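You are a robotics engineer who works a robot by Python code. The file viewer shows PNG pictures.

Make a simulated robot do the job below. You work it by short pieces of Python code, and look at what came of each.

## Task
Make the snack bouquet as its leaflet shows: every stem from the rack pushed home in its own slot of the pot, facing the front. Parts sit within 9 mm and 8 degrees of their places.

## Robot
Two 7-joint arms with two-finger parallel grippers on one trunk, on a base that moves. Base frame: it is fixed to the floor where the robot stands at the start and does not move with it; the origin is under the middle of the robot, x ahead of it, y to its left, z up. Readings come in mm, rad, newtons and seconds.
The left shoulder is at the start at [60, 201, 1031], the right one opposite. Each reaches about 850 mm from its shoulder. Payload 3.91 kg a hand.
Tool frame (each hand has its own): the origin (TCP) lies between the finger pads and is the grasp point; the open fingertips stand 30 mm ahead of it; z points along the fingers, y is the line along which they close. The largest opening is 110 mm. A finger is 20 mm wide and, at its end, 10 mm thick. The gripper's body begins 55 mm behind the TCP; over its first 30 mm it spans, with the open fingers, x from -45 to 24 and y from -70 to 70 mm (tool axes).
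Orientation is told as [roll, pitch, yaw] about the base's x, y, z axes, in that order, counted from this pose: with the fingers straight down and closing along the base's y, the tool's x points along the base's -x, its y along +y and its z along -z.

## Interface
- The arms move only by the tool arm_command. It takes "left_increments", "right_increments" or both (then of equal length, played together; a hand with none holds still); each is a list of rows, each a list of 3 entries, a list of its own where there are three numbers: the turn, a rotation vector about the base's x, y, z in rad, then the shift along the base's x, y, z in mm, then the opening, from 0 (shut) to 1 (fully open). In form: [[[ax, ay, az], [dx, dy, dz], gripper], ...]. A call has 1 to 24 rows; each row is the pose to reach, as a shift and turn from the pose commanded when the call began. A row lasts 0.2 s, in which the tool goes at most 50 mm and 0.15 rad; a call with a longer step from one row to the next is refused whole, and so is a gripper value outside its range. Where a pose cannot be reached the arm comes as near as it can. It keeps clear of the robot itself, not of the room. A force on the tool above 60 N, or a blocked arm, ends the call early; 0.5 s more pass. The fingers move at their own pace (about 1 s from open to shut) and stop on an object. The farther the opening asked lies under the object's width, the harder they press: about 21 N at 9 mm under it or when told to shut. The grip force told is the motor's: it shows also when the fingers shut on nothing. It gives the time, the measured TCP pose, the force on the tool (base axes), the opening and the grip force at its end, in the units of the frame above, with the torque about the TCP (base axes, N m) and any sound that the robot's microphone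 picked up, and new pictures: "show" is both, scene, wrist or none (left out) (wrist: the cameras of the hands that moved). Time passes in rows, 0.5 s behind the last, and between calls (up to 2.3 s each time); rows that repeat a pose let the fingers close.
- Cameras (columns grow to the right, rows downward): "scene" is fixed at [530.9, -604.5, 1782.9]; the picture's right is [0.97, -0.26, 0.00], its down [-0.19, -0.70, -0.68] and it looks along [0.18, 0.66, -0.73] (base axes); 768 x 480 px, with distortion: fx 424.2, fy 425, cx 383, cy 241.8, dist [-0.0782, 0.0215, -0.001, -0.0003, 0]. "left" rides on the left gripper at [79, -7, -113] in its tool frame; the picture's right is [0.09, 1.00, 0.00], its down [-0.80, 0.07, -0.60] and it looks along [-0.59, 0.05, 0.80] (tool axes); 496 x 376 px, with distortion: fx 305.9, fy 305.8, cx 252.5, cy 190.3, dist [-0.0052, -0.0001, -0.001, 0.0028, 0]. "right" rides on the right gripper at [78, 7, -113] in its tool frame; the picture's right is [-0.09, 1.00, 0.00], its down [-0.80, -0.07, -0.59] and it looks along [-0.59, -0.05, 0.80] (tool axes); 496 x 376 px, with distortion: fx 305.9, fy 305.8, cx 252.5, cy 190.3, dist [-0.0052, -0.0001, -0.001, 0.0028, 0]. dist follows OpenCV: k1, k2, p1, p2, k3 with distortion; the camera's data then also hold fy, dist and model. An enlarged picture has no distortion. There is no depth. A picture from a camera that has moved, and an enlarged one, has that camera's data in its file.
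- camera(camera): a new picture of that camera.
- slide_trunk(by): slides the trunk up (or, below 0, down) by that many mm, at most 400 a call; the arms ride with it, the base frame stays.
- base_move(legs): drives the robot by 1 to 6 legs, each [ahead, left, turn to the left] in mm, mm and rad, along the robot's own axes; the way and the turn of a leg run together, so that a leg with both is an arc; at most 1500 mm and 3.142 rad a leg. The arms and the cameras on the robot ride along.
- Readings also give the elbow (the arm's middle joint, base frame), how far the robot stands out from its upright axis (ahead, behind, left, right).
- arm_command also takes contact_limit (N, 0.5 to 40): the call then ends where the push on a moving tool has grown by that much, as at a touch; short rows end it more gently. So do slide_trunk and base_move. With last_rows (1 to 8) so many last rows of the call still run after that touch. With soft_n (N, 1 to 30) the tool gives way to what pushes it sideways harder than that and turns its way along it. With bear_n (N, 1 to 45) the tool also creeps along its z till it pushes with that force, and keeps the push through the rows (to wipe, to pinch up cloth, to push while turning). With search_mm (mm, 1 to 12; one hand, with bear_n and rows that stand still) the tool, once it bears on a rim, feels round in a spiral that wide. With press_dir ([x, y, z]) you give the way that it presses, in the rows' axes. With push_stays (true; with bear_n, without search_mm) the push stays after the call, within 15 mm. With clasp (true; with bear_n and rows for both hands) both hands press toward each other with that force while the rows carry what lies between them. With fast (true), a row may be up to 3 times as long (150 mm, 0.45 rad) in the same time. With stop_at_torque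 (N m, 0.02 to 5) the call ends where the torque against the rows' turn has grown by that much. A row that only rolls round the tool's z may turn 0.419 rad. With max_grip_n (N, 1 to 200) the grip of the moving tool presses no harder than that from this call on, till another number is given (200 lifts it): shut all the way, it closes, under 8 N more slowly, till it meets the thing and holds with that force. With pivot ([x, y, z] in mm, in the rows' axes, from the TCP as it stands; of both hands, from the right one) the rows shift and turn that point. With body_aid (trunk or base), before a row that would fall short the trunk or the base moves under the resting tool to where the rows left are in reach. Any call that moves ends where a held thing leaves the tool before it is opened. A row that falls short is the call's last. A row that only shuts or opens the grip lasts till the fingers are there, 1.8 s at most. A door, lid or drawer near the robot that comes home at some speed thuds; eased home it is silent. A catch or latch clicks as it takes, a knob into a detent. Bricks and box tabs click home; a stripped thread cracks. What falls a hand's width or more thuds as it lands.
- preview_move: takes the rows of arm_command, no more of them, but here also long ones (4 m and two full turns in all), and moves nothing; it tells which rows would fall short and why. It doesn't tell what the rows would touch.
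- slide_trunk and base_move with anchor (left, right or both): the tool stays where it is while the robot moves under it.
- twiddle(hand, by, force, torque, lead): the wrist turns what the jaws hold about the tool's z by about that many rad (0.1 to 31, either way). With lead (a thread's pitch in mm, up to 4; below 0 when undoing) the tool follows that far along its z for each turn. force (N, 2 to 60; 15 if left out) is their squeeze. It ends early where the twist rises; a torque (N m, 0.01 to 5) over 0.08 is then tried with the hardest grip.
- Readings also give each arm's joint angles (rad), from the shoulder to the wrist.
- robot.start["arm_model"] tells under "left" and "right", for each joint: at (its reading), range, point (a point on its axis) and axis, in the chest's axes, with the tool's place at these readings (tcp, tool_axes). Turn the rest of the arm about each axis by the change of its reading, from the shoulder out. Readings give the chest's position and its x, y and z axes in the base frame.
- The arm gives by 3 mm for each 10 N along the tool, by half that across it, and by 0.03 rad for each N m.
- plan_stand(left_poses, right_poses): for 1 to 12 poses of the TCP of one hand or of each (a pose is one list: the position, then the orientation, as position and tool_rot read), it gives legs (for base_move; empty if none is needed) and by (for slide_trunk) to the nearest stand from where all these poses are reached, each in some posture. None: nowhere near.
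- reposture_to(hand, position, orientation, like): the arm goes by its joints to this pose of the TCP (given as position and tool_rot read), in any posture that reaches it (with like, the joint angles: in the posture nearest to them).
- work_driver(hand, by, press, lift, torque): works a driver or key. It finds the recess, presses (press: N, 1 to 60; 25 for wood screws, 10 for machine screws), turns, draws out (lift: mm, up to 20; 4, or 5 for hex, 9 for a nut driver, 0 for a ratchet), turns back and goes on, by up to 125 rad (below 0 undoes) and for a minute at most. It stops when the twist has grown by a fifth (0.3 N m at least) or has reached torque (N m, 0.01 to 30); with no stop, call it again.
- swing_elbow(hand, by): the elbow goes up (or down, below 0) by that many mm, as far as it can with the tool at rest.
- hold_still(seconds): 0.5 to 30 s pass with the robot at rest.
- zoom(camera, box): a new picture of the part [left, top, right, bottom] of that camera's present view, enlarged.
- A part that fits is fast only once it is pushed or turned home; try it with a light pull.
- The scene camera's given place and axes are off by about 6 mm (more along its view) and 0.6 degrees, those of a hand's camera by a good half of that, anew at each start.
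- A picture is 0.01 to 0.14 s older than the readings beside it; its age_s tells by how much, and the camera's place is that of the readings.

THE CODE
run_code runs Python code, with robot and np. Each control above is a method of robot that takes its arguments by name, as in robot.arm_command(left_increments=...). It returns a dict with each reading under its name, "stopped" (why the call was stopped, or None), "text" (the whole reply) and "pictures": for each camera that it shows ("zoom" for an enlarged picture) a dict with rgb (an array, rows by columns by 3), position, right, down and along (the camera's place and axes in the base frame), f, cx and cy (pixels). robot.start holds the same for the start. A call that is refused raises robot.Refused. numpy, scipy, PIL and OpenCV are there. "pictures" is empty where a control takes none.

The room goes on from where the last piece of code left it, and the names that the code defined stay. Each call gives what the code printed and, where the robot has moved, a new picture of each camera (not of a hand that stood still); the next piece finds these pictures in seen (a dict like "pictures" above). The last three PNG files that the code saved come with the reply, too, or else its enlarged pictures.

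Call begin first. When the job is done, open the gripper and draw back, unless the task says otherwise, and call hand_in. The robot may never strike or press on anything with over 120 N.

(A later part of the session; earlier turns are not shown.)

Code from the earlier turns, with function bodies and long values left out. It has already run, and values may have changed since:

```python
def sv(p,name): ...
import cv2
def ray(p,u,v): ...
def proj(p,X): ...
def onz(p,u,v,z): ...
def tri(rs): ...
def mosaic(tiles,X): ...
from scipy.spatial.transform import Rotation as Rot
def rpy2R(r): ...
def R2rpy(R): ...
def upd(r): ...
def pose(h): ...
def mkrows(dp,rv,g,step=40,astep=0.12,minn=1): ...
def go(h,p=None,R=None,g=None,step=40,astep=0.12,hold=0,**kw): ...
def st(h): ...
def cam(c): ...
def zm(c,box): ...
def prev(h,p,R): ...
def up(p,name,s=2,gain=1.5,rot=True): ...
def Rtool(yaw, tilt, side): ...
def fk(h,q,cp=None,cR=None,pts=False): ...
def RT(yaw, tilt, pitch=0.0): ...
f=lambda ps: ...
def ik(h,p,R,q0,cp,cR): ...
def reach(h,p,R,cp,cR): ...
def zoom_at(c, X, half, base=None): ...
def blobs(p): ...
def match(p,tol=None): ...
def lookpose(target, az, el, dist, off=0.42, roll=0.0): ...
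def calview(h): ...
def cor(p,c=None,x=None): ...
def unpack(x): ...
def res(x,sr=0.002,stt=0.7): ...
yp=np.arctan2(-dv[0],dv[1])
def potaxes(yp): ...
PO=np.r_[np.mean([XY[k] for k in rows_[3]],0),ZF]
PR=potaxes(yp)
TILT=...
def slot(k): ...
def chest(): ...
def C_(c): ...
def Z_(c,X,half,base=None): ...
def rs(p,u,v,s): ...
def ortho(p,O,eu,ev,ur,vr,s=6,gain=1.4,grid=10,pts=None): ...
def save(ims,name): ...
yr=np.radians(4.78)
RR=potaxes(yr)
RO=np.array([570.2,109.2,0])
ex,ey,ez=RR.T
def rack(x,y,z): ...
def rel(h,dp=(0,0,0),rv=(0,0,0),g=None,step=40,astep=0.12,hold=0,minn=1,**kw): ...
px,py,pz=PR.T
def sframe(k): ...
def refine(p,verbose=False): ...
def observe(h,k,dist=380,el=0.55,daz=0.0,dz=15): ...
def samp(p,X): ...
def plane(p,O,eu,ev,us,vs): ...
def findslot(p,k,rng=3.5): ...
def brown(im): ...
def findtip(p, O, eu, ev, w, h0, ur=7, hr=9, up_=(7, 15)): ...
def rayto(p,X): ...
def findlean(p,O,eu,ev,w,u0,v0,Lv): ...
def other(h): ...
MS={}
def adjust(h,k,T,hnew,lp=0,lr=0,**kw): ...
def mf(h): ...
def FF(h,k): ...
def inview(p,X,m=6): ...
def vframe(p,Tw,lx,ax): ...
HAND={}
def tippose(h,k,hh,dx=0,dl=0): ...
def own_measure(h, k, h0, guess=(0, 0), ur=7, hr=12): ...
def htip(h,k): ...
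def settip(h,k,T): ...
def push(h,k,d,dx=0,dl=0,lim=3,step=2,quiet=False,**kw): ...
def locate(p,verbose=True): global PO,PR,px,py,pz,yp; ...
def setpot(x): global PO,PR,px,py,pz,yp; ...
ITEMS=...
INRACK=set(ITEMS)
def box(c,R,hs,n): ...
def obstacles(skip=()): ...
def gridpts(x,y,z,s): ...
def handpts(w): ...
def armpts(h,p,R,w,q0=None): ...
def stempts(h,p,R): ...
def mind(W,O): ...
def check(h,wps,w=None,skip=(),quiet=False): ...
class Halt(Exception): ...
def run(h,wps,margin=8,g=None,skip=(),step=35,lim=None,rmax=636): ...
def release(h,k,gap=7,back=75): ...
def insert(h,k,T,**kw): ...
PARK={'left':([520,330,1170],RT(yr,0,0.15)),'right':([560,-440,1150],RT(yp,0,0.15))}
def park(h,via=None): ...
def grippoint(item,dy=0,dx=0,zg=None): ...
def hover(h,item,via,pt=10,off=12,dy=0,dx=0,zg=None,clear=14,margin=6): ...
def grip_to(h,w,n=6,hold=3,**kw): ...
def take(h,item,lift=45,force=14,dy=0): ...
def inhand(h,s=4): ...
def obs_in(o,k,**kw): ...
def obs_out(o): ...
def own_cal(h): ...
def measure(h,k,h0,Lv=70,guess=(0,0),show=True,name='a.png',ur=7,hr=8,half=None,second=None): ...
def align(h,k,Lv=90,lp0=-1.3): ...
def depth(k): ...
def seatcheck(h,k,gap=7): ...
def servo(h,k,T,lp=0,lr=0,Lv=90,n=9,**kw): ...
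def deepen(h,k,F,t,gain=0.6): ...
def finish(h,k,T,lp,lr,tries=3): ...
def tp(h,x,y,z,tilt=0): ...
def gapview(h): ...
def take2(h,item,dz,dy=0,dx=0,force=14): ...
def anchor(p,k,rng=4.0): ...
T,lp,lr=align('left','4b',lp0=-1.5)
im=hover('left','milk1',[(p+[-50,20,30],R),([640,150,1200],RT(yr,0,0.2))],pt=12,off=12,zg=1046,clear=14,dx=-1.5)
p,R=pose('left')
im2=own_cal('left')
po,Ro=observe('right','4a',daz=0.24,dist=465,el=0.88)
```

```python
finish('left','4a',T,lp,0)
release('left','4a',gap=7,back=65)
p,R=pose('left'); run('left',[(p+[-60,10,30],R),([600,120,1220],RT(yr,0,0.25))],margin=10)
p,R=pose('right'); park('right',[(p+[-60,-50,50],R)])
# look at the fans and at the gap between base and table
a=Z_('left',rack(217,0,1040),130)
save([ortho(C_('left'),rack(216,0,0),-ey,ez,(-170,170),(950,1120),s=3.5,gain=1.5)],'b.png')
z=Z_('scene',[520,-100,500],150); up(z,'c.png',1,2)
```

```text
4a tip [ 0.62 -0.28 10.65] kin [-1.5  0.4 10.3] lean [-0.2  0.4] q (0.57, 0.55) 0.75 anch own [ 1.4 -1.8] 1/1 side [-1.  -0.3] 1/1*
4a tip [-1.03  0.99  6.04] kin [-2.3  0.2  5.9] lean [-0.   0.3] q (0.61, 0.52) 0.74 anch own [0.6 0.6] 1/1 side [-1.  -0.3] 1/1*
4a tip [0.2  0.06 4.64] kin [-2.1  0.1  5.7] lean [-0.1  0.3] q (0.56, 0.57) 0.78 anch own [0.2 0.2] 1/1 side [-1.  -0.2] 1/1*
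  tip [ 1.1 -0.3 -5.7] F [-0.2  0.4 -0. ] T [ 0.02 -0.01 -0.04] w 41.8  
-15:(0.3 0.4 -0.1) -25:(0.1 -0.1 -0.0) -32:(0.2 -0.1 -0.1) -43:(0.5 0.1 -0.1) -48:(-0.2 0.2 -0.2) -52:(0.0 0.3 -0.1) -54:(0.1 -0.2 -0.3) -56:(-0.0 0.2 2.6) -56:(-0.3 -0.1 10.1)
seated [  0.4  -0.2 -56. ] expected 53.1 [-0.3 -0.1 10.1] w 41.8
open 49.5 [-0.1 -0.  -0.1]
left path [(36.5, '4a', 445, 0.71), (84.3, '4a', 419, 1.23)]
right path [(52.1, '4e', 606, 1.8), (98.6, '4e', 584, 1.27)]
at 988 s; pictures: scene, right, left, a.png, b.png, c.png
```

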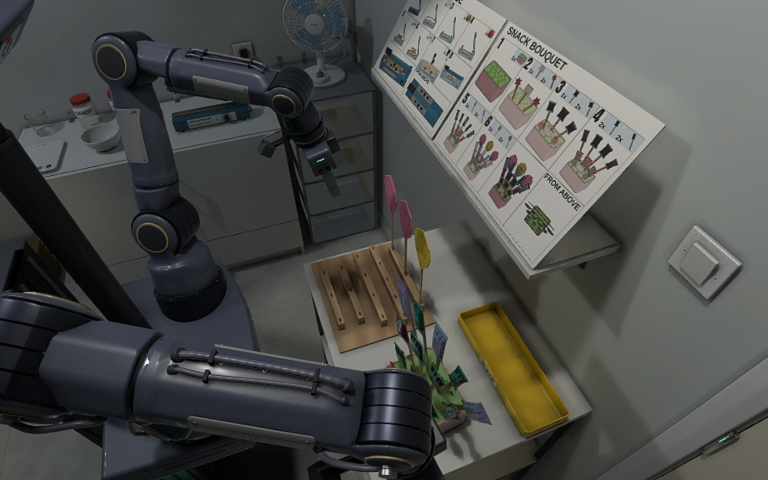

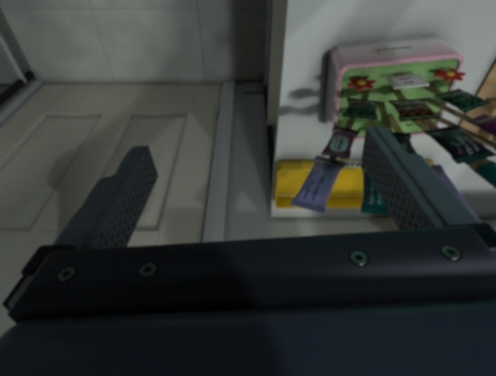

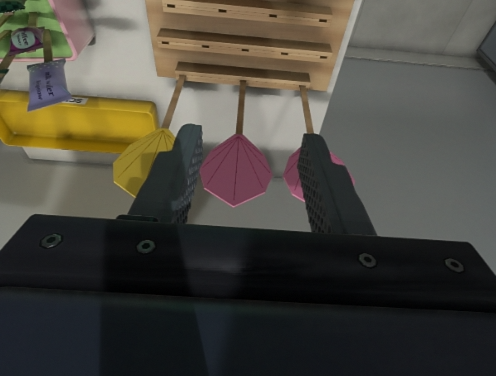

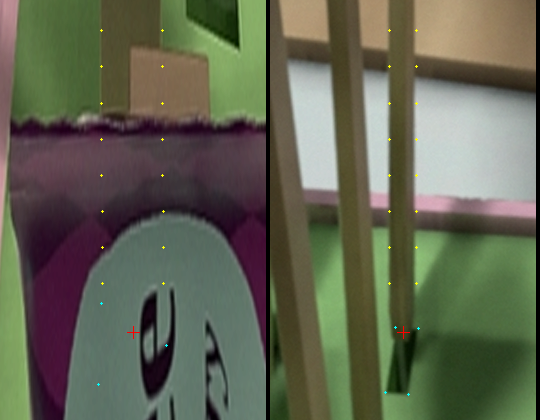

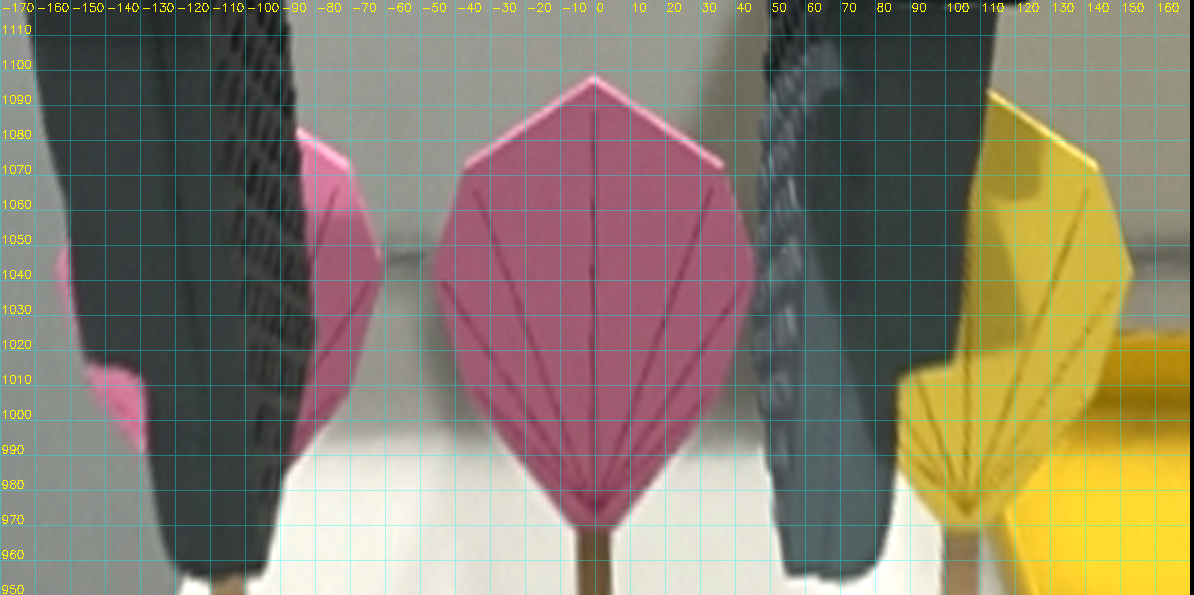

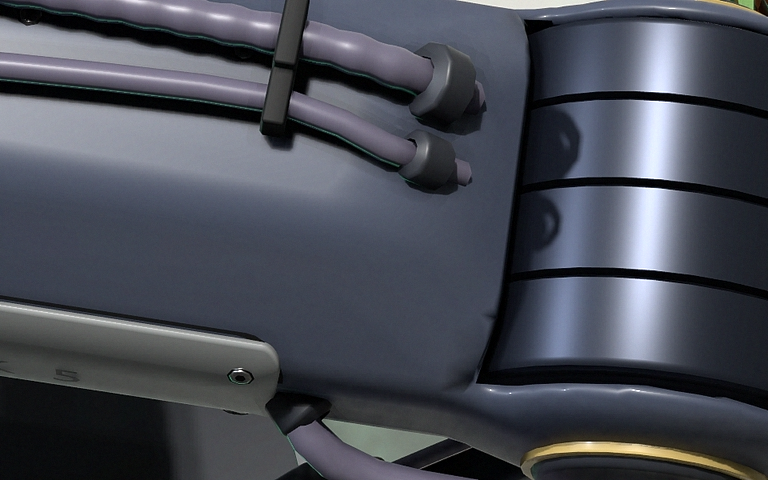

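```python
for n in ('pink1','pink2','yellow'): ITEMS[n]=(5,ITEMS[n][1],969,1099,92,2)
def Rin(h,tilt): return PR@Rot.from_euler('x',-np.radians(tilt)).as_matrix()@RR.T@HAND[h]['R']
def tippose(h,k,hh,dx=0,dl=0):
    S,lx,ax=sframe(k); R=Rin(h,TILT[k]); return S+ax*hh+px*dx+lx*dl-R@HAND[h]['tip'],R
def tp(h,x,y,z,tilt=0):
    R=Rin(h,tilt); return PO+PR@np.array([x,y,z])-R@HAND[h]['tip'],R
run('left',[([500,380,1200],RT(yr,0,0.15))])
r=upd(robot.base_move(legs=[[12,95,0]])); print(r['stopped'],r['robot x, y, heading'],r['chest position']); st('right')
def fanhover(h,item,side,via):
    r_,y,z0,z1,w,t=ITEMS[item]; R=Rtool(yr,0,side); Pg=rack(214.5,y,1094)
    HAND[h]=dict(G=Pg,Pg=Pg,R=R,w=2,side=side)
    run(h,via+[(Pg+[0,0,46],R)],g=22/110,margin=6); st(h)
    print('descent',check(h,[(Pg,R)],skip=[item],quiet=True))
    a=Z_(h,rack(214.5,y,1060),45); up(a,'b.png',1.5,1.6)
    save([ortho(a,np.r_[rack(0,y,0)[:2],0],ex,ez,(185,245),(1000,1140),s=4,gain=1.6)],'a.png')
Rf=Rtool(yr,0,-1); print(R2rpy(Rf))
fanhover('right','yellow',-1,[([640,-200,1200],rpy2R([0,-0.1,0.9])),([720,0,1165],Rf)])
```

```text
left path [(191.9, 'pink1', 418, 1.27)]
None [205.2, 38.7, 0.095] [202.3, 42.0, 1138.1]
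right p [602.7, -364.6, 1199.5] rot [-0.002, -0.149, 0.179] F [-1.5, 0.0, 0.3] T [-0.02, 0.01, -0.01] w 109.8 0.0 q [0.829, -0.031, 0.349, 1.618, -0.225, 1.265, -0.555] elb [281.6, -263.1, 1456.8]
[0.     0.     1.6542]
right path [(85.0, '4c', 447, 1.36), (37.0, 'yellow', 521, 1.54), (23.7, 'shelf', 580, 1.61)]
right p [791.5, 20.2, 1136.8] rot [0.0, 0.001, 1.653] F [-0.1, -0.3, 1.3] T [0.03, 0.0, 0.0] w 22.5 0.0 q [-0.068, 0.92, 0.641, 0.963, -0.796, 1.59, -0.948] elb [549.3, -182.7, 1337.4]
descent [(37.1, 'shelf', 574, 1.49)]
at 998 s; pictures: scene, right, left, b.png, a.png
```

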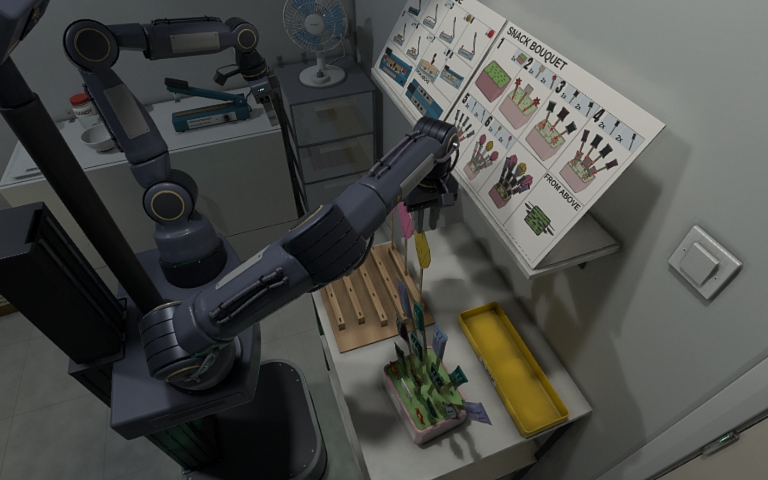

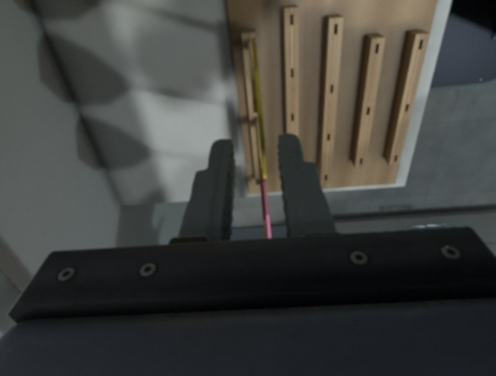

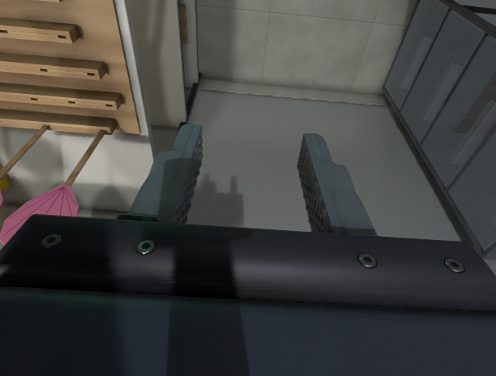

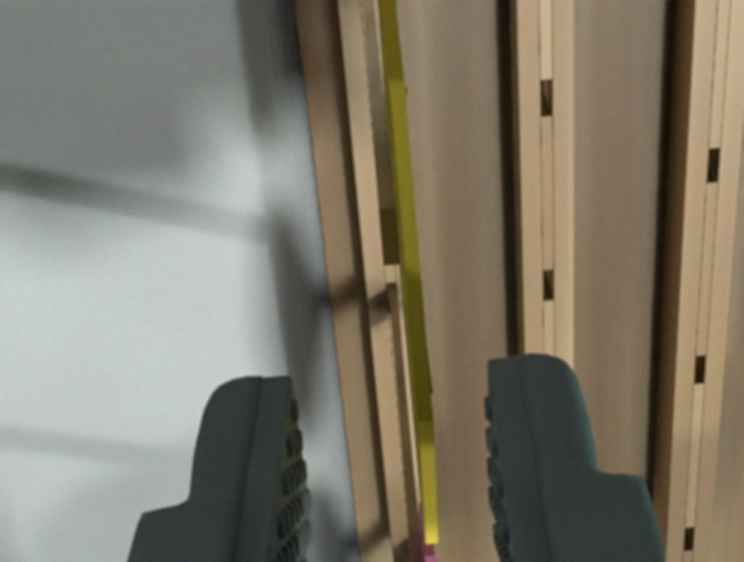

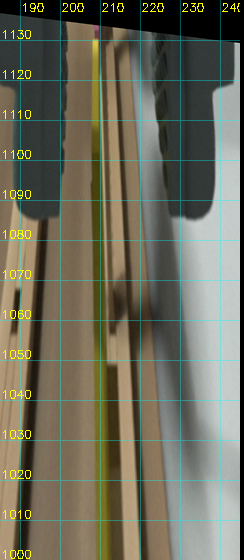

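```python
def fantake(h,item,dx0=0.0):
    H=HAND[h]; r_,y=ITEMS[item][:2]; p=pose(h)[0]
    r=rel(h,[0,0,1094-p[2]]+dx0*ex,step=6,contact_limit=3,hold=2)
    if r['stopped']: raise Halt('descent stopped')
    e=RR.T@(rack(218.8,y,1094)-pose(h)[0]); print('e',e)
    rel(h,RR@e,step=2,hold=1)
    r=grip_to(h,0,n=8,hold=4,max_grip_n=200); print('w',r[h+'_width'],r[h+'_finger_force'],'F',RR.T@r[h+'_mean force'],'T',r[h+'_ft_torque'],RR.T@(pose(h)[0]-RO))
    p,R=pose(h); t=H['R'].T@(rack(221.3,y,789)-p); t[1]=2.5*np.sign(H['R'][:,1]@ex); H['tip']=t; H['wg']=max(r[h+'_width'],2); H['item']=item; INRACK.discard(item)
    r=rel(h,[0,0,46],step=6,contact_limit=4,hold=2); print('lifted w',r[h+'_width'],r[h+'_force'])
    if r['stopped']: raise Halt('lift stopped')
fantake('right','yellow')
p,R=pose('right'); Tw=p+R@HAND['right']['tip']; print(Tw)
up(Z_('right',Tw,30),'b.png',1.5,1.6); up(Z_('scene',Tw+[0,0,20],60),'a.png',1,1.8)
check('right',[(p+[0,-20,55],R),tp('right',64,120,50),tp('right',60,0,45),tippose('right','5C',24)])
```

```text
e [ 4.8392  1.8043 -0.1   ]
w 1.5 21.1 F [ 0.0125  0.0291 -0.03  ] T [0.03, 0.01, 0.0] [ 219.3347 -104.7415 1094.2   ]
lifted w 1.5 [0.6, 0.5, 0.1]
[799.7808  19.1355 834.5999]
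right path [(20.9, 'pink2', 602, 1.76), (38.0, '4a stick', 596, 1.7), (34.0, '4c stick', 576, 1.71), (18.0, '4c stick', 554, 1.63)]
at 1008 s; pictures: scene, right, b.png, a.png
```

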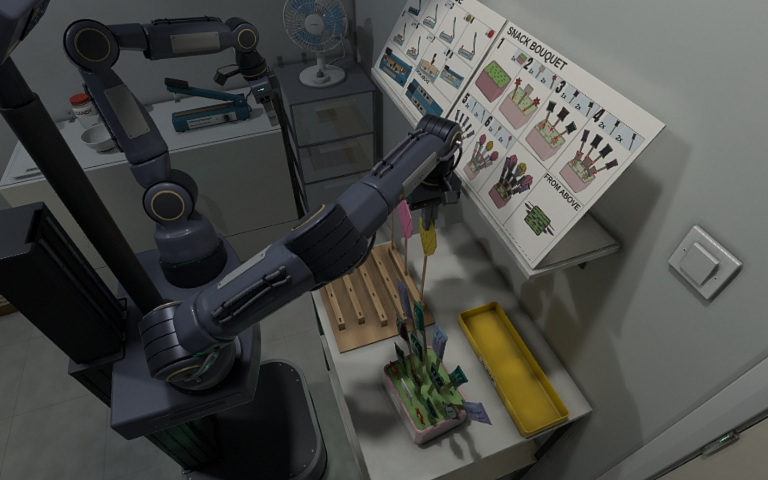

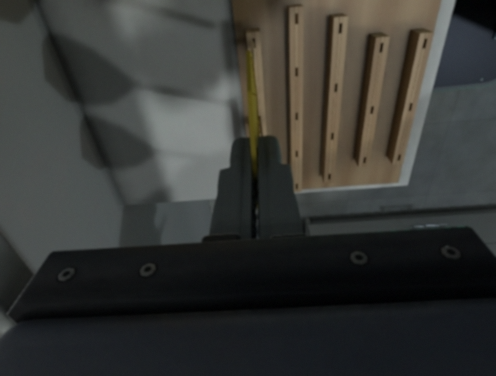

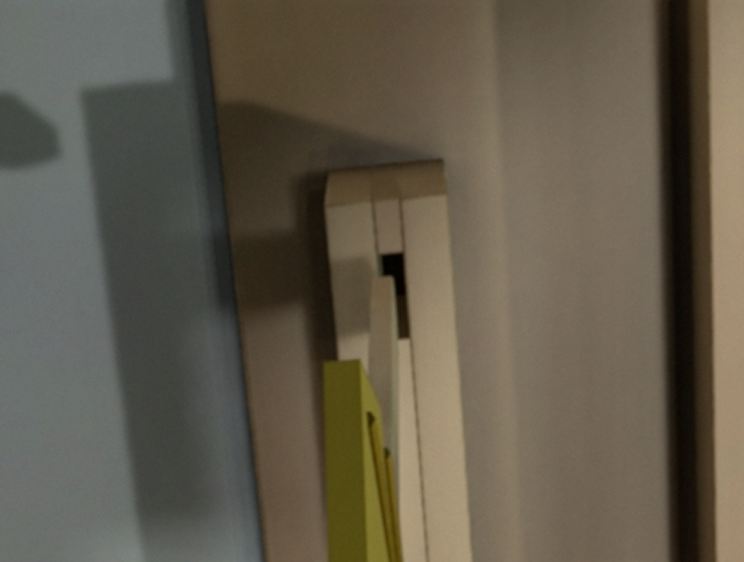

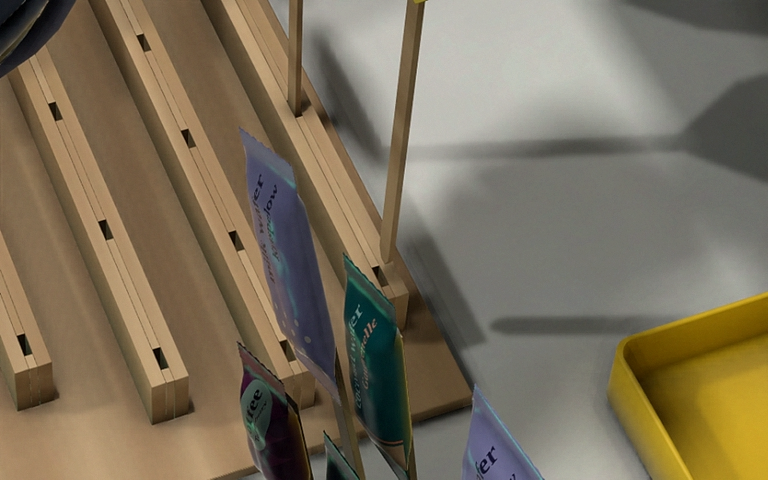

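```python
p,R=pose('right')
run('right',[(p+[0,-20,55],R),tp('right',64,120,50),tp('right',60,0,45),tippose('right','5C',26)],margin=8); st('right')
po,Ro=observe('left','5C',daz=-0.02,dist=460,el=0.88); print(po)
run('left',[([600,120,1240],rpy2R([0,-0.3,-0.6])),(po+[-30,0,50],Ro),(po,Ro)],g=1.0,margin=20)
def topview(h,k,h0,s=14):
    S,lx,ax=sframe(k); A,d,q=anchor(Z_(h,S,36),k); print('own anchor',d.round(1),q); sg=np.sign((A['position']-S)@lx)
    return A,sg,ortho(A,S,px,-sg*lx,(-14,14),(-14,18),s=s,grid=2,gain=2)
A,sg,im=topview('right','5C',26); S,lx,ax=sframe('5C')
B,d,q=anchor(Z_('left',S+ax*25,45),'5C'); print(d,q,htip('right','5C'))
save([im,ortho(B,S,px,ax,(-20,20),(-10,70),s=6,grid=5,gain=1.8)],'a.png')
```

```text
right path [(20.9, 'pink2', 602, 1.76), (38.0, '4a stick', 596, 1.7), (34.0, '4c stick', 576, 1.71), (18.0, '4c stick', 555, 1.63)]
right p [768.4, -214.1, 1190.1] rot [-0.003, 0.0, 1.762] F [0.5, 0.2, -1.1] T [0.01, 0.04, 0.01] w 1.5 21.1 q [0.414, 0.593, 0.717, 1.107, -0.719, 1.635, -1.464] elb [468.5, -303.5, 1371.7]
[ 740.3788  -33.6638 1139.1421]
left path [(171.9, 'pink2', 439, 1.2), (98.8, 'pink2', 570, 1.36), (59.5, '4a', 575, 1.29)]
own anchor [-1.5 -0.3] 1/1*
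[0.2193 0.0885] 1/1* [ 1.7004  3.3658 26.9551]
at 1019 s; pictures: scene, right, left, a.png
```

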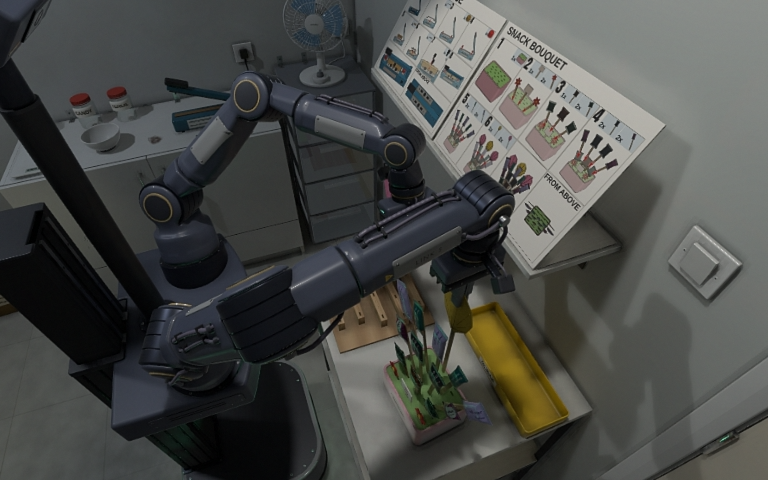

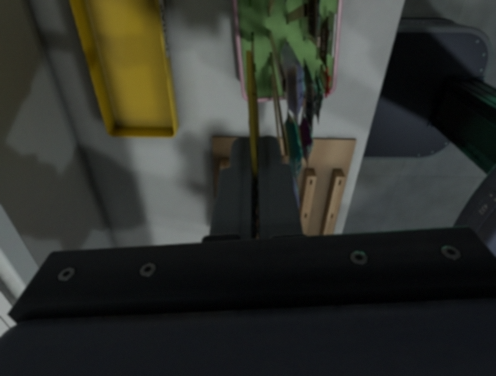

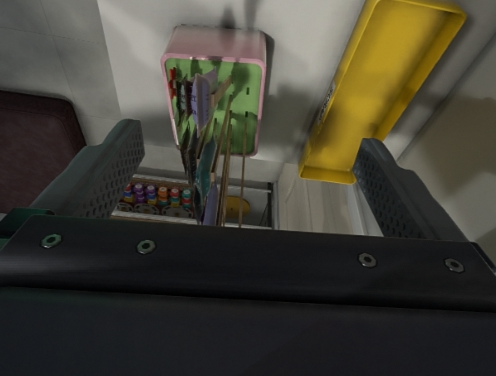

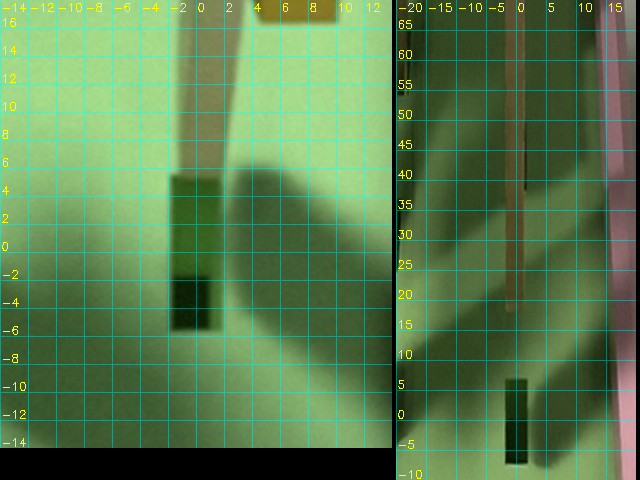

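```python
def measure(h,k,h0,Lv=70,guess=(0,0),show=True,name='a.png',ur=7,hr=8,half=None,second=None):
    S,lx,ax=sframe(k); o=second or other(h); half=half or max(42,(h0+Lv)*0.55); Bm=np.array([px,lx,ax]); o3=np.array(HAND[h]['o3'])
    a=Z_(h,S,60); b=Z_(o,S+ax*(h0+Lv)*0.35,half)
    A,d1,q1=anchor(a,k); B,d2,q2=anchor(b,k)
    nA=np.array([A['right'],A['down'],A['along']]).T@HAND[h]['line']; NA=Bm@nA; cA=nA@(A['position']-S)-NA@o3
    T=np.array([guess[0],0,h0],float); T[1]=(cA-NA[2]*T[2]-NA[0]*T[0])/NA[1]
    for it in range(2):
        O=S+px*T[0]+lx*T[1]; v,eu,w,nr=vframe(B,O+ax*T[2],lx,ax); C0=B['position']
        u,vb,q=findtip(B,O,eu,ax,w,T[2]-nr*abs((C0-O)@ax/((C0-O)@v)),ur=ur if it==0 else 2,hr=hr if it==0 else 4,up_=(6,13))
        th,ql=findlean(B,O,eu,ax,w,u,vb,Lv) if it else (0,0)
        X1=O+eu*u+ax*(vb+9.5); X2=X1+(ax+th*eu)*30; n=np.cross(X1-C0,X2-C0); n/=np.linalg.norm(n); X=O+eu*u+ax*vb
        N=np.array([Bm@n,NA]); c=np.array([n@(X1-S),cA])
        for _ in range(5):
            T[:2]=np.linalg.solve(N[:,:2],c-N[:,2]*T[2]); O=S+px*T[0]+lx*T[1]
            t=((O-v*nr-C0)@v)/((X-C0)@v); T[2]=(C0+t*(X-C0)-S)@ax
    lp=-N[0,2]/N[0,0]
    print(k,'tip',T.round(2),'kin',htip(h,k).round(1),'lean',np.degrees(lp).round(1),'q',q,ql,'anch own',d1.round(1),q1,'side',d2.round(1),q2)
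    if show:
        top=T[2]+50; s=6; sg=np.sign(o3[1]); ims=[ortho(A,S,px,-sg*lx,(-12,12),(-12,16),s=14,grid=2,gain=2)]
        im=ortho(B,O,eu,ax,(-22,22),(-10,top),s=s,grid=0,gain=1.7); f=lambda u,vv:(int(round((u+22)*s)),int(round((top-vv)*s)))
        cv2.drawMarker(im,f(0,T[2]),(255,0,0),cv2.MARKER_CROSS,12,1)
        for vv in np.arange(T[2]+8,top,6):
            for sg in(-1,1): cv2.circle(im,f(sg*w/2+lp*(px@eu)*(vv-T[2]),vv),1,(255,255,0),-1)
        hl=11.1/np.cos(np.radians(TILT[k]))/2
        for a_ in(-1,1):
            for b_ in(-1,1):
                X=S+py*hl*a_+px*1.9*b_; X=C0+(X-C0)*((O-C0)@v)/((X-C0)@v); cv2.circle(im,f((X-O)@eu,(X-O)@ax),1,(0,255,255),-1)
        save(ims+[im],name)
    MS['last']=(A,B); MS['q']=q; return T,lp,0.0
def setend(h,k,A,sg,u,v):
    S,lx,ax=sframe(k); X=S+px*u-sg*lx*v; n=np.cross(X-A['position'],px); n/=np.linalg.norm(n)
    HAND[h]['line']=np.array([A['right'],A['down'],A['along']])@n; HAND[h]['o3']=(0,5*sg,5.5)
setend('right','5C',A,sg,0.3,5.5)
T,lp,lr=measure('right','5C',26,Lv=90,ur=5,hr=6)
adjust('right','5C',T,12,lp)
T,lp,lr=measure('right','5C',12,Lv=90,ur=5,hr=6)
finish('right','5C',T,lp,0)
```

```text
5C tip [-0.26  4.6  26.45] kin [ 1.7  3.4 27. ] lean 0.0 q (1.21, 0.7) 0.87 anch own [-1.5 -0.3] 2/2* side [0.2 0.1] 1/1*
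5C tip [ 0.46  1.27 11.21] kin [ 1.9 -1.4 11.9] lean 0.1 q (1.15, 0.66) 0.84 anch own [0. 0.] none side [0.2 0.1] kept
5C tip [0.61 0.75 8.01] kin [ 0.8 -1.8  8.8] lean 0.1 q (1.08, 0.59) 0.82 anch own [0. 0.] none side [ 0.2 -0.1] 1/1*
5C tip [-0.16 -0.3   6.08] kin [ 2.2 -2.1  6.9] lean 0.1 q (1.08, 0.55) 0.82 anch own [-0.5 -1.7] 1/1 side [ 0.2 -0.1] kept
  tip [-1.2 -1.5 -4.7] F [ 0.2 -0.3 -0.1] T [-0.05  0.02  0.  ] w 1.5  
-14:(-0.2 -0.2 -0.3) -25:(0.0 0.0 -0.1) -33:(-0.1 0.2 0.0) -39:(0.3 0.0 -0.0) -43:(0.3 0.4 -0.0) -43:(-0.2 0.4 5.6)
seated [ -1.4  -1.1 -42.9] expected 42.5 [-0.2  0.4  5.6] w 1.5
at 1034 s; pictures: scene, right, a.png
```

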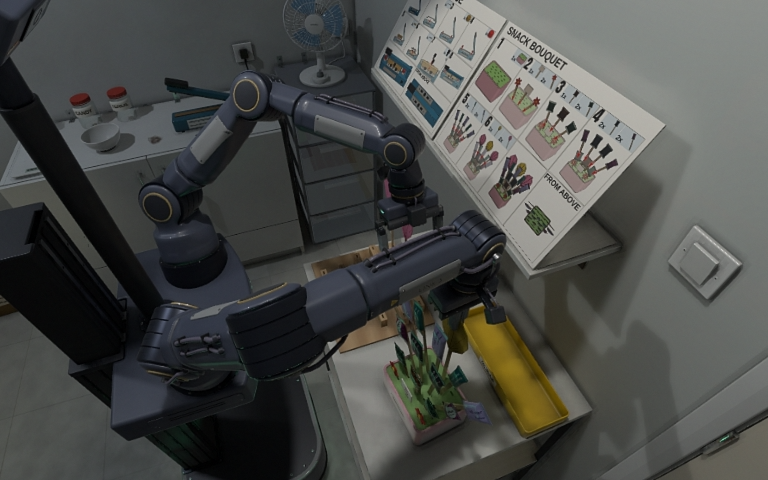

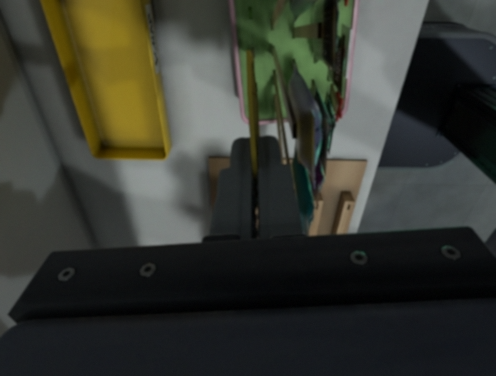

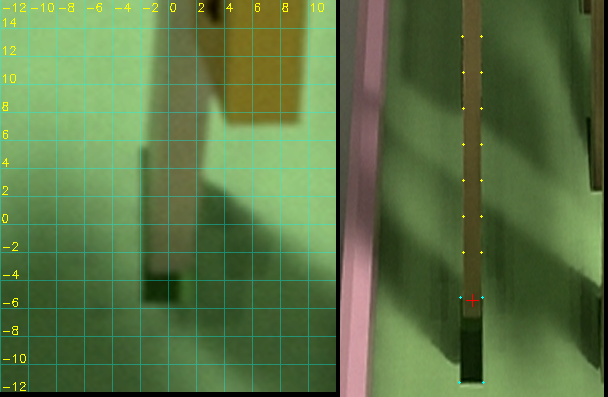

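```python
release('right','5C',gap=11,back=58)
PARK['left']=([480,470,1200],RT(yr,0,0.15))
p,R=pose('left'); park('left',[(p+[-40,0,50],R),([580,180,1240],rpy2R([0,-0.3,-0.6]))])
p,R=pose('right')
fanhover('right','pink2',-1,[(p+[-10,0,15],R),([760,60,1160],Rf)])
```

```text
open 13.8 [-0.2 -0.1 -0.2]
left path [(72.7, '4a', 569, 1.33), (98.5, 'pink2', 549, 1.21), (185.7, 'pink1', 410, 1.28)]
right path [(40.4, '5C', 551, 1.64), (33.1, 'pink2', 573, 1.63), (13.7, 'pink2', 614, 1.69)]
right p [787.9, 126.9, 1143.4] rot [0.004, 0.001, 1.653] F [0.1, -0.4, 0.2] T [-0.03, -0.03, 0.02] w 21.7 0.1 q [-0.318, 1.121, 0.628, 0.639, -0.833, 1.705, -0.888] elb [564.5, -89.2, 1309.4]
descent [(33.8, 'shelf', 611, 1.57)]
at 1054 s; pictures: scene, right, left, b.png, a.png
```

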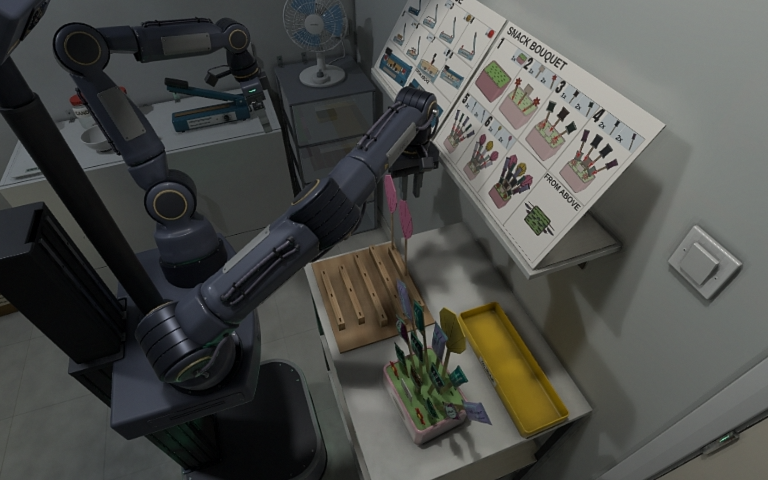

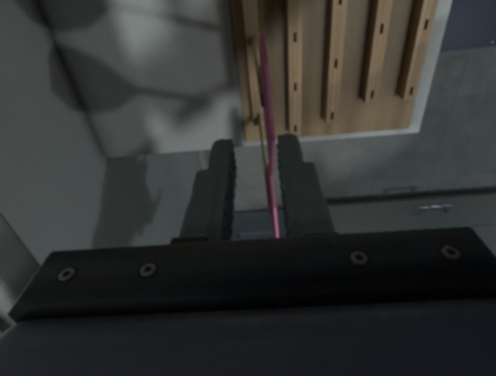

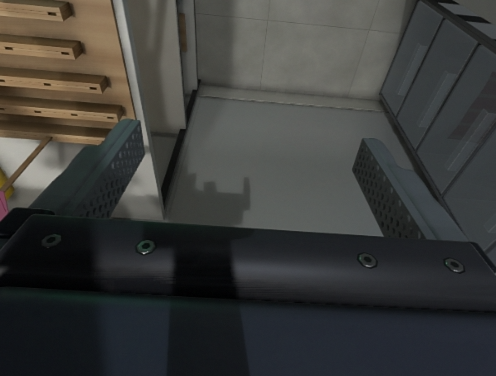

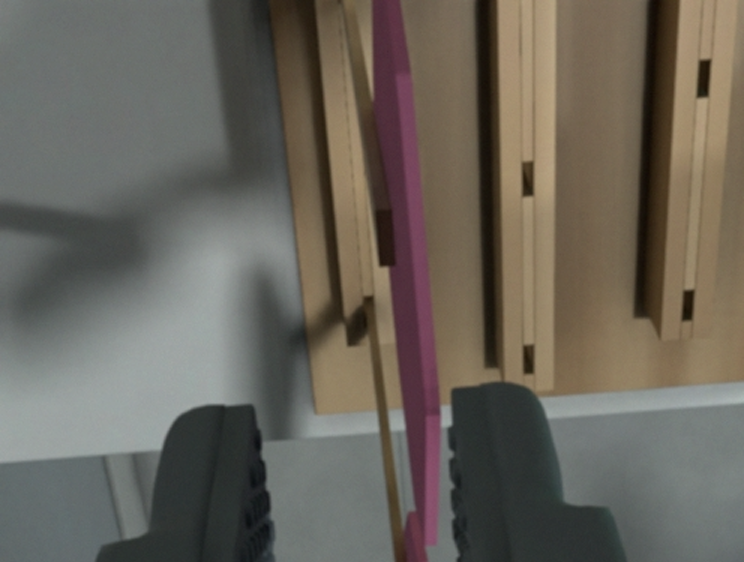

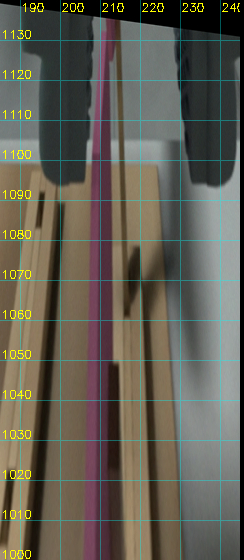

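```python
rel('right',-5.5*ex,step=3,hold=2); print(RR.T@(pose('right')[0]-RO))
fantake('right','pink2')
p,R=pose('right')
run('right',[(p+[0,-60,8],R),(p+[0,-110,55],R)],margin=6)
r=upd(robot.base_move(legs=[[0,-90,0]])); print(r['stopped'],r['robot x, y, heading'],r['chest position']); st('right')
print(PR.T@(pose('right')[0]+pose('right')[1]@HAND['right']['tip']-PO))
check('right',[tp('right',78,90,45),tp('right',78,-55,42,-19),tp('right',52,-55,38,-19),tippose('right','5R',26)]); seatcheck('right','5R',11)
```

```text
[ 212.073    -0.7747 1141.7   ]
e [6.736  3.2827 0.8   ]
w 1.5 21.3 F [-0.1155 -0.0606  0.03  ] T [0.0, 0.0, -0.02] [ 219.473     1.3159 1094.6   ]
lifted w 1.5 [0.0, 0.2, 0.7]
right path [(18.9, 'rack', 612, 1.65), (36.6, 'rack', 599, 1.74)]
None [210.5, -47.1, 0.096] [212.0, -48.5, 1137.2]
right p [797.2, -69.7, 1195.6] rot [0.002, -0.001, 1.653] F [-0.3, -0.1, 0.7] T [-0.02, -0.02, -0.01] w 1.5 21.2 q [-0.134, 0.89, 0.642, 0.813, -0.777, 1.742, -0.998] elb [549.3, -257.8, 1350.3]
[100.7918 139.6957  32.6426]
right path [(30.0, '5C', 593, 1.72), (27.0, '5C stick', 631, 1.91), (24.4, '5C', 609, 1.81), (17.2, '5C', 595, 1.74)]
clearance when seated and open [(11.8, '4d'), (13.8, '4e'), (35.7, '4d stick')]
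at 1068 s; pictures: scene, right, left
```

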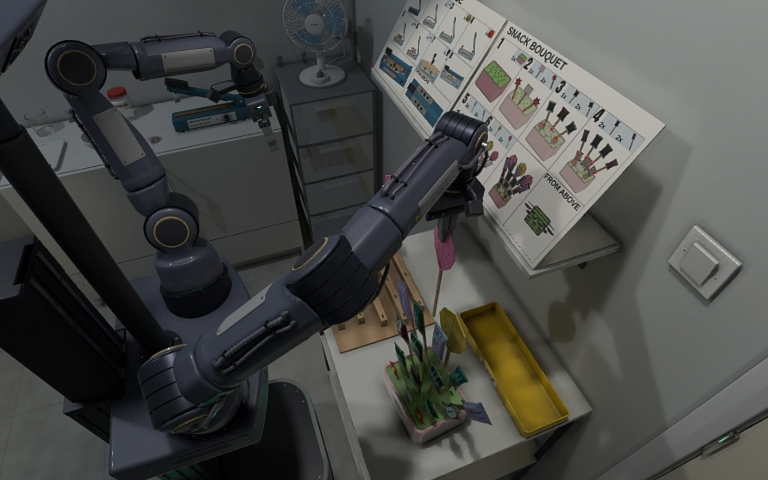

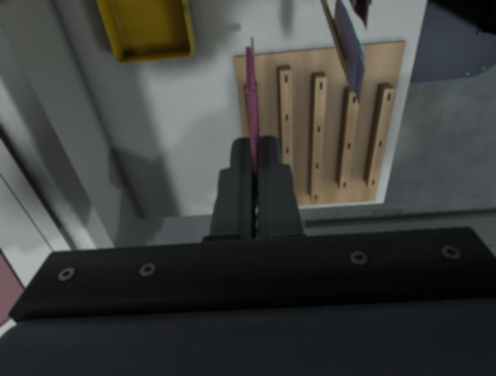

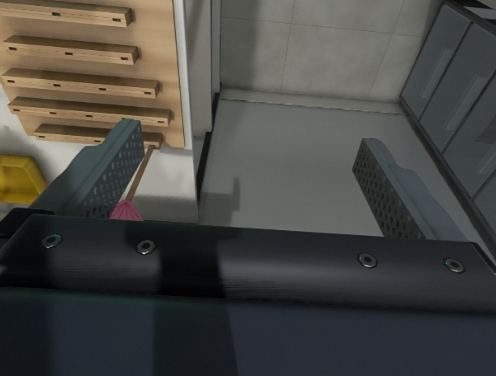

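```python
run('right',[tp('right',74,90,40),tp('right',71,-50,33,-19),tp('right',50,-51,31,-19),tippose('right','5R',26)],margin=8); st('right')
po,Ro=observe('left','5R',daz=-0.17,dist=460,el=0.88); print(po)
run('left',[([600,120,1240],rpy2R([0,-0.3,-0.6])),(po+[-30,0,50],Ro),(po,Ro)],g=1.0,margin=20)
A,sg,im=topview('right','5R',26); S,lx,ax=sframe('5R')
B,d,q=anchor(Z_('left',S+ax*25,45),'5R'); print(d,q,htip('right','5R'))
save([im,ortho(B,S,px,ax,(-20,20),(-10,70),s=6,grid=5,gain=1.8)],'a.png')
```

```text
right path [(26.0, '5C', 591, 1.7), (20.9, '5C stick', 619, 1.84), (20.2, '5C', 602, 1.78), (17.2, '5C', 595, 1.74)]
right p [793.6, -360.8, 1172.4] rot [-0.001, -0.331, 1.759] F [0.2, 0.1, -0.2] T [0.02, 0.01, 0.01] w 1.5 20.4 q [0.583, 0.733, 0.757, 0.831, -0.506, 1.744, -1.71] elb [496.1, -425.5, 1327.9]
[ 776.3808  -74.916  1138.3249]
left path [(172.4, 'pink1', 422, 1.21), (76.9, 'shelf', 581, 1.44), (43.5, '4a', 588, 1.37)]
own anchor [0. 0.] none
[ 0.7799 -0.2107] 1/1* [-0.9103  0.524  27.6473]
at 1079 s; pictures: scene, right, left, a.png
```

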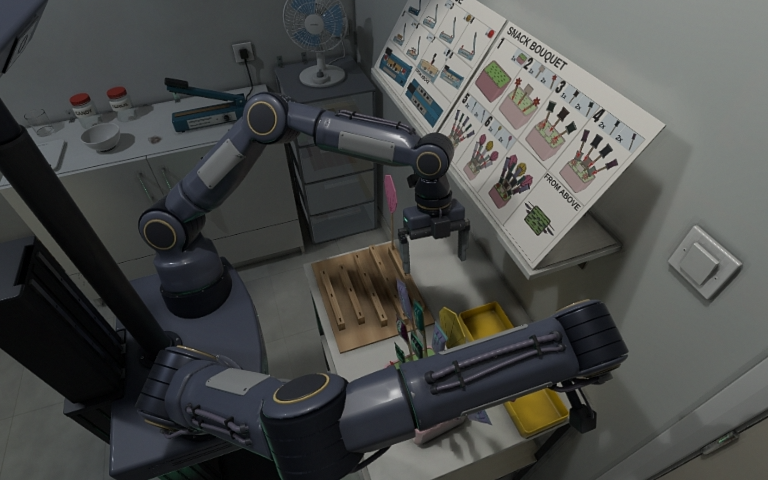

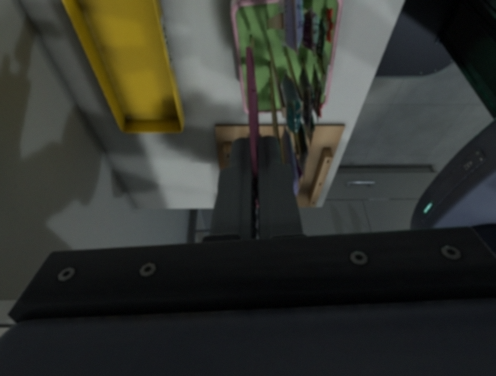

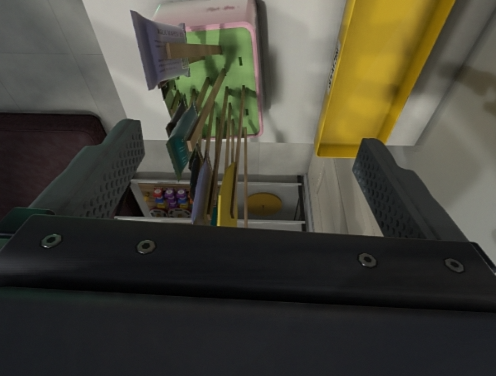

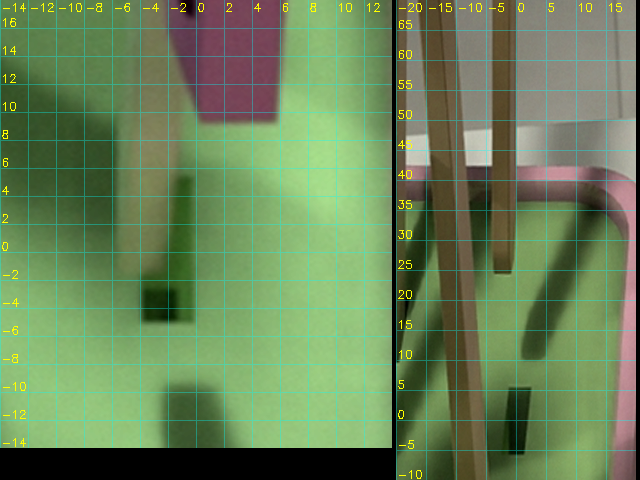

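```python
setend('right','5R',A,sg,-4.1,-1.7)
T,lp,lr=measure('right','5R',27,Lv=90,guess=(-2,0),ur=4,hr=6)
adjust('right','5R',T,12,lp)
T,lp,lr=measure('right','5R',12,Lv=90,ur=5,hr=6)
finish('right','5R',T,lp,0)
```

```text
5R tip [-2.55 -1.95 24.92] kin [-0.9  0.5 27.6] lean 0.2 q (0.99, 0.84) 0.89 anch own [0. 0.] none side [ 0.7 -0.1] 1/1*
5R tip [-0.33 -0.83 12.57] kin [ 0.   0.5 13.8] lean 0.2 q (1.18, 0.87) 0.93 anch own [0. 0.] none side [ 0.6 -0.2] 1/1*
5R tip [ 0.37 -0.86  7.97] kin [2.8 1.6 8.8] lean -0.2 q (1.2, 0.79) 0.92 anch own [0. 0.] none side [ 0.5 -0.2] 1/1*
5R tip [-0.06  1.41  6.42] kin [1.9 3.5 7.2] lean -0.2 q (1.18, 0.92) 0.94 anch own [0. 0.] none side [ 0.6 -0.2] 1/1*
5R tip [ 0.45 -0.01  4.71] kin [1.2 1.1 5.4] lean -0.2 q (1.26, 0.88) 0.93 anch own [0. 0.] none side [ 0.6 -0.2] kept
5R tip [-0.81 -1.88  2.54] kin [-0.3  0.8  5.4] lean -0.2 q (1.18, 0.86) 0.93 anch own [0. 0.] none side [ 0.6 -0.2] 1/1*
5R tip [-0.26  1.24  6.82] kin [1.3 5.  7.6] lean -0.2 q (1.2, 0.9) 0.93 anch own [0. 0.] none side [ 0.6 -0.2] 1/1*
  tip [ 0.3 -1.5 -3.7] F [-0.   0.2 -0.1] T [-0.01 -0.03  0.  ] w 1.5  
-14:(0.2 -0.3 -0.0) -22:(0.1 -0.2 -0.3) -30:(-0.2 -0.0 0.1) -41:(0.2 -0.6 -0.1) -45:(0.1 -0.6 -0.4) -49:(-0.0 -0.3 0.2) -49:(-0.2 -0.2 6.8)
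seated [  0.6  -0.8 -48.5] expected 49.1 [-0.2 -0.2  6.8] w 1.5
at 1099 s; pictures: scene, right, a.png
```

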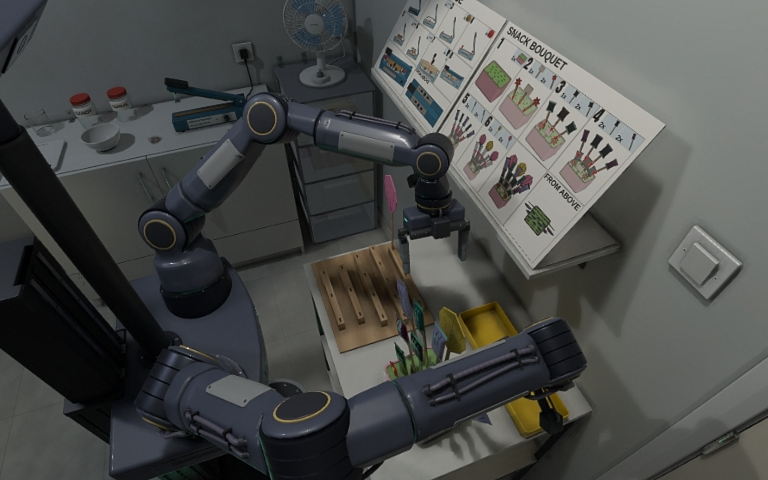

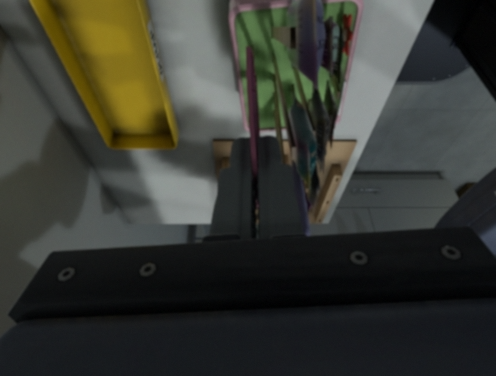

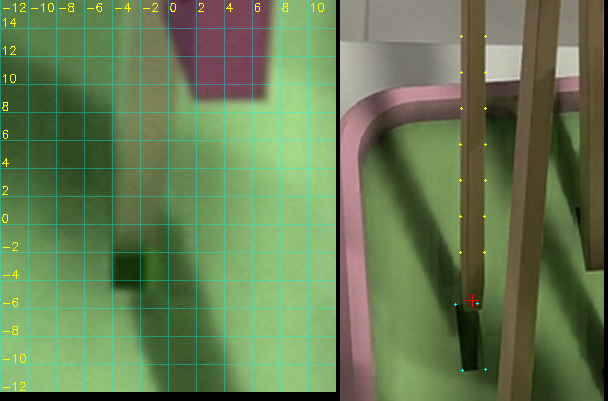

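```python
release('right','5R',gap=11,back=58)
p,R=pose('right'); run('right',[(p+[-40,-30,25],R),([700,-450,1210],rpy2R([0,-0.3,1.6]))],margin=10)
p,R=pose('left'); Rl=Rtool(yr,0,1); print(R2rpy(Rl))
fanhover('left','pink1',1,[(p+[-40,0,50],R),([720,150,1180],Rl)])
for dist,el,daz in ((470,0.9,0.17),(480,0.95,0.2),(500,0.95,0.17),(460,0.95,0.2)):
    po,Ro=observe('right','5L',daz=daz,dist=dist,el=el); print(po); check('right',[(po+[-20,0,25],Ro),(po,Ro)],w=110)
```

```text
open 13.8 [ 0.1 -0.3 -0.1]
right path [(35.7, '5R', 580, 1.7), (74.0, '5R', 568, 1.71)]
[ 0.      0.     -1.4874]
left path [(53.2, '4a', 582, 1.4), (55.5, 'pink1', 567, 1.47), (23.6, 'shelf', 568, 1.47)]
left p [774.9, 231.9, 1140.7] rot [-0.001, 0.0, -1.488] F [-0.2, -0.1, 0.3] T [0.0, 0.0, 0.02] w 22.2 0.0 q [-0.014, 0.716, 0.152, 1.021, -0.447, 1.471, -1.391] elb [465.4, 261.1, 1377.6]
descent [(36.7, 'shelf', 563, 1.35)]
[ 827.6738 -350.1443 1149.8394]
right path [(59.5, '5R', 606, 1.8), (29.6, '5R', 615, 1.79)]
[ 829.8053 -340.3945 1167.001 ]
right path [(68.7, '5R', 609, 1.83), (39.3, '5R', 617, 1.81)]
[ 828.8193 -353.2462 1183.2693]
right path [(86.5, '5R', 617, 1.88), (57.9, '5R', 624, 1.87)]
[ 825.4497 -329.607  1150.7327]
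right path [(54.4, '5R', 596, 1.76), (24.6, '5R', 605, 1.74)]
at 1113 s; pictures: scene, right, left, b.png, a.png
```

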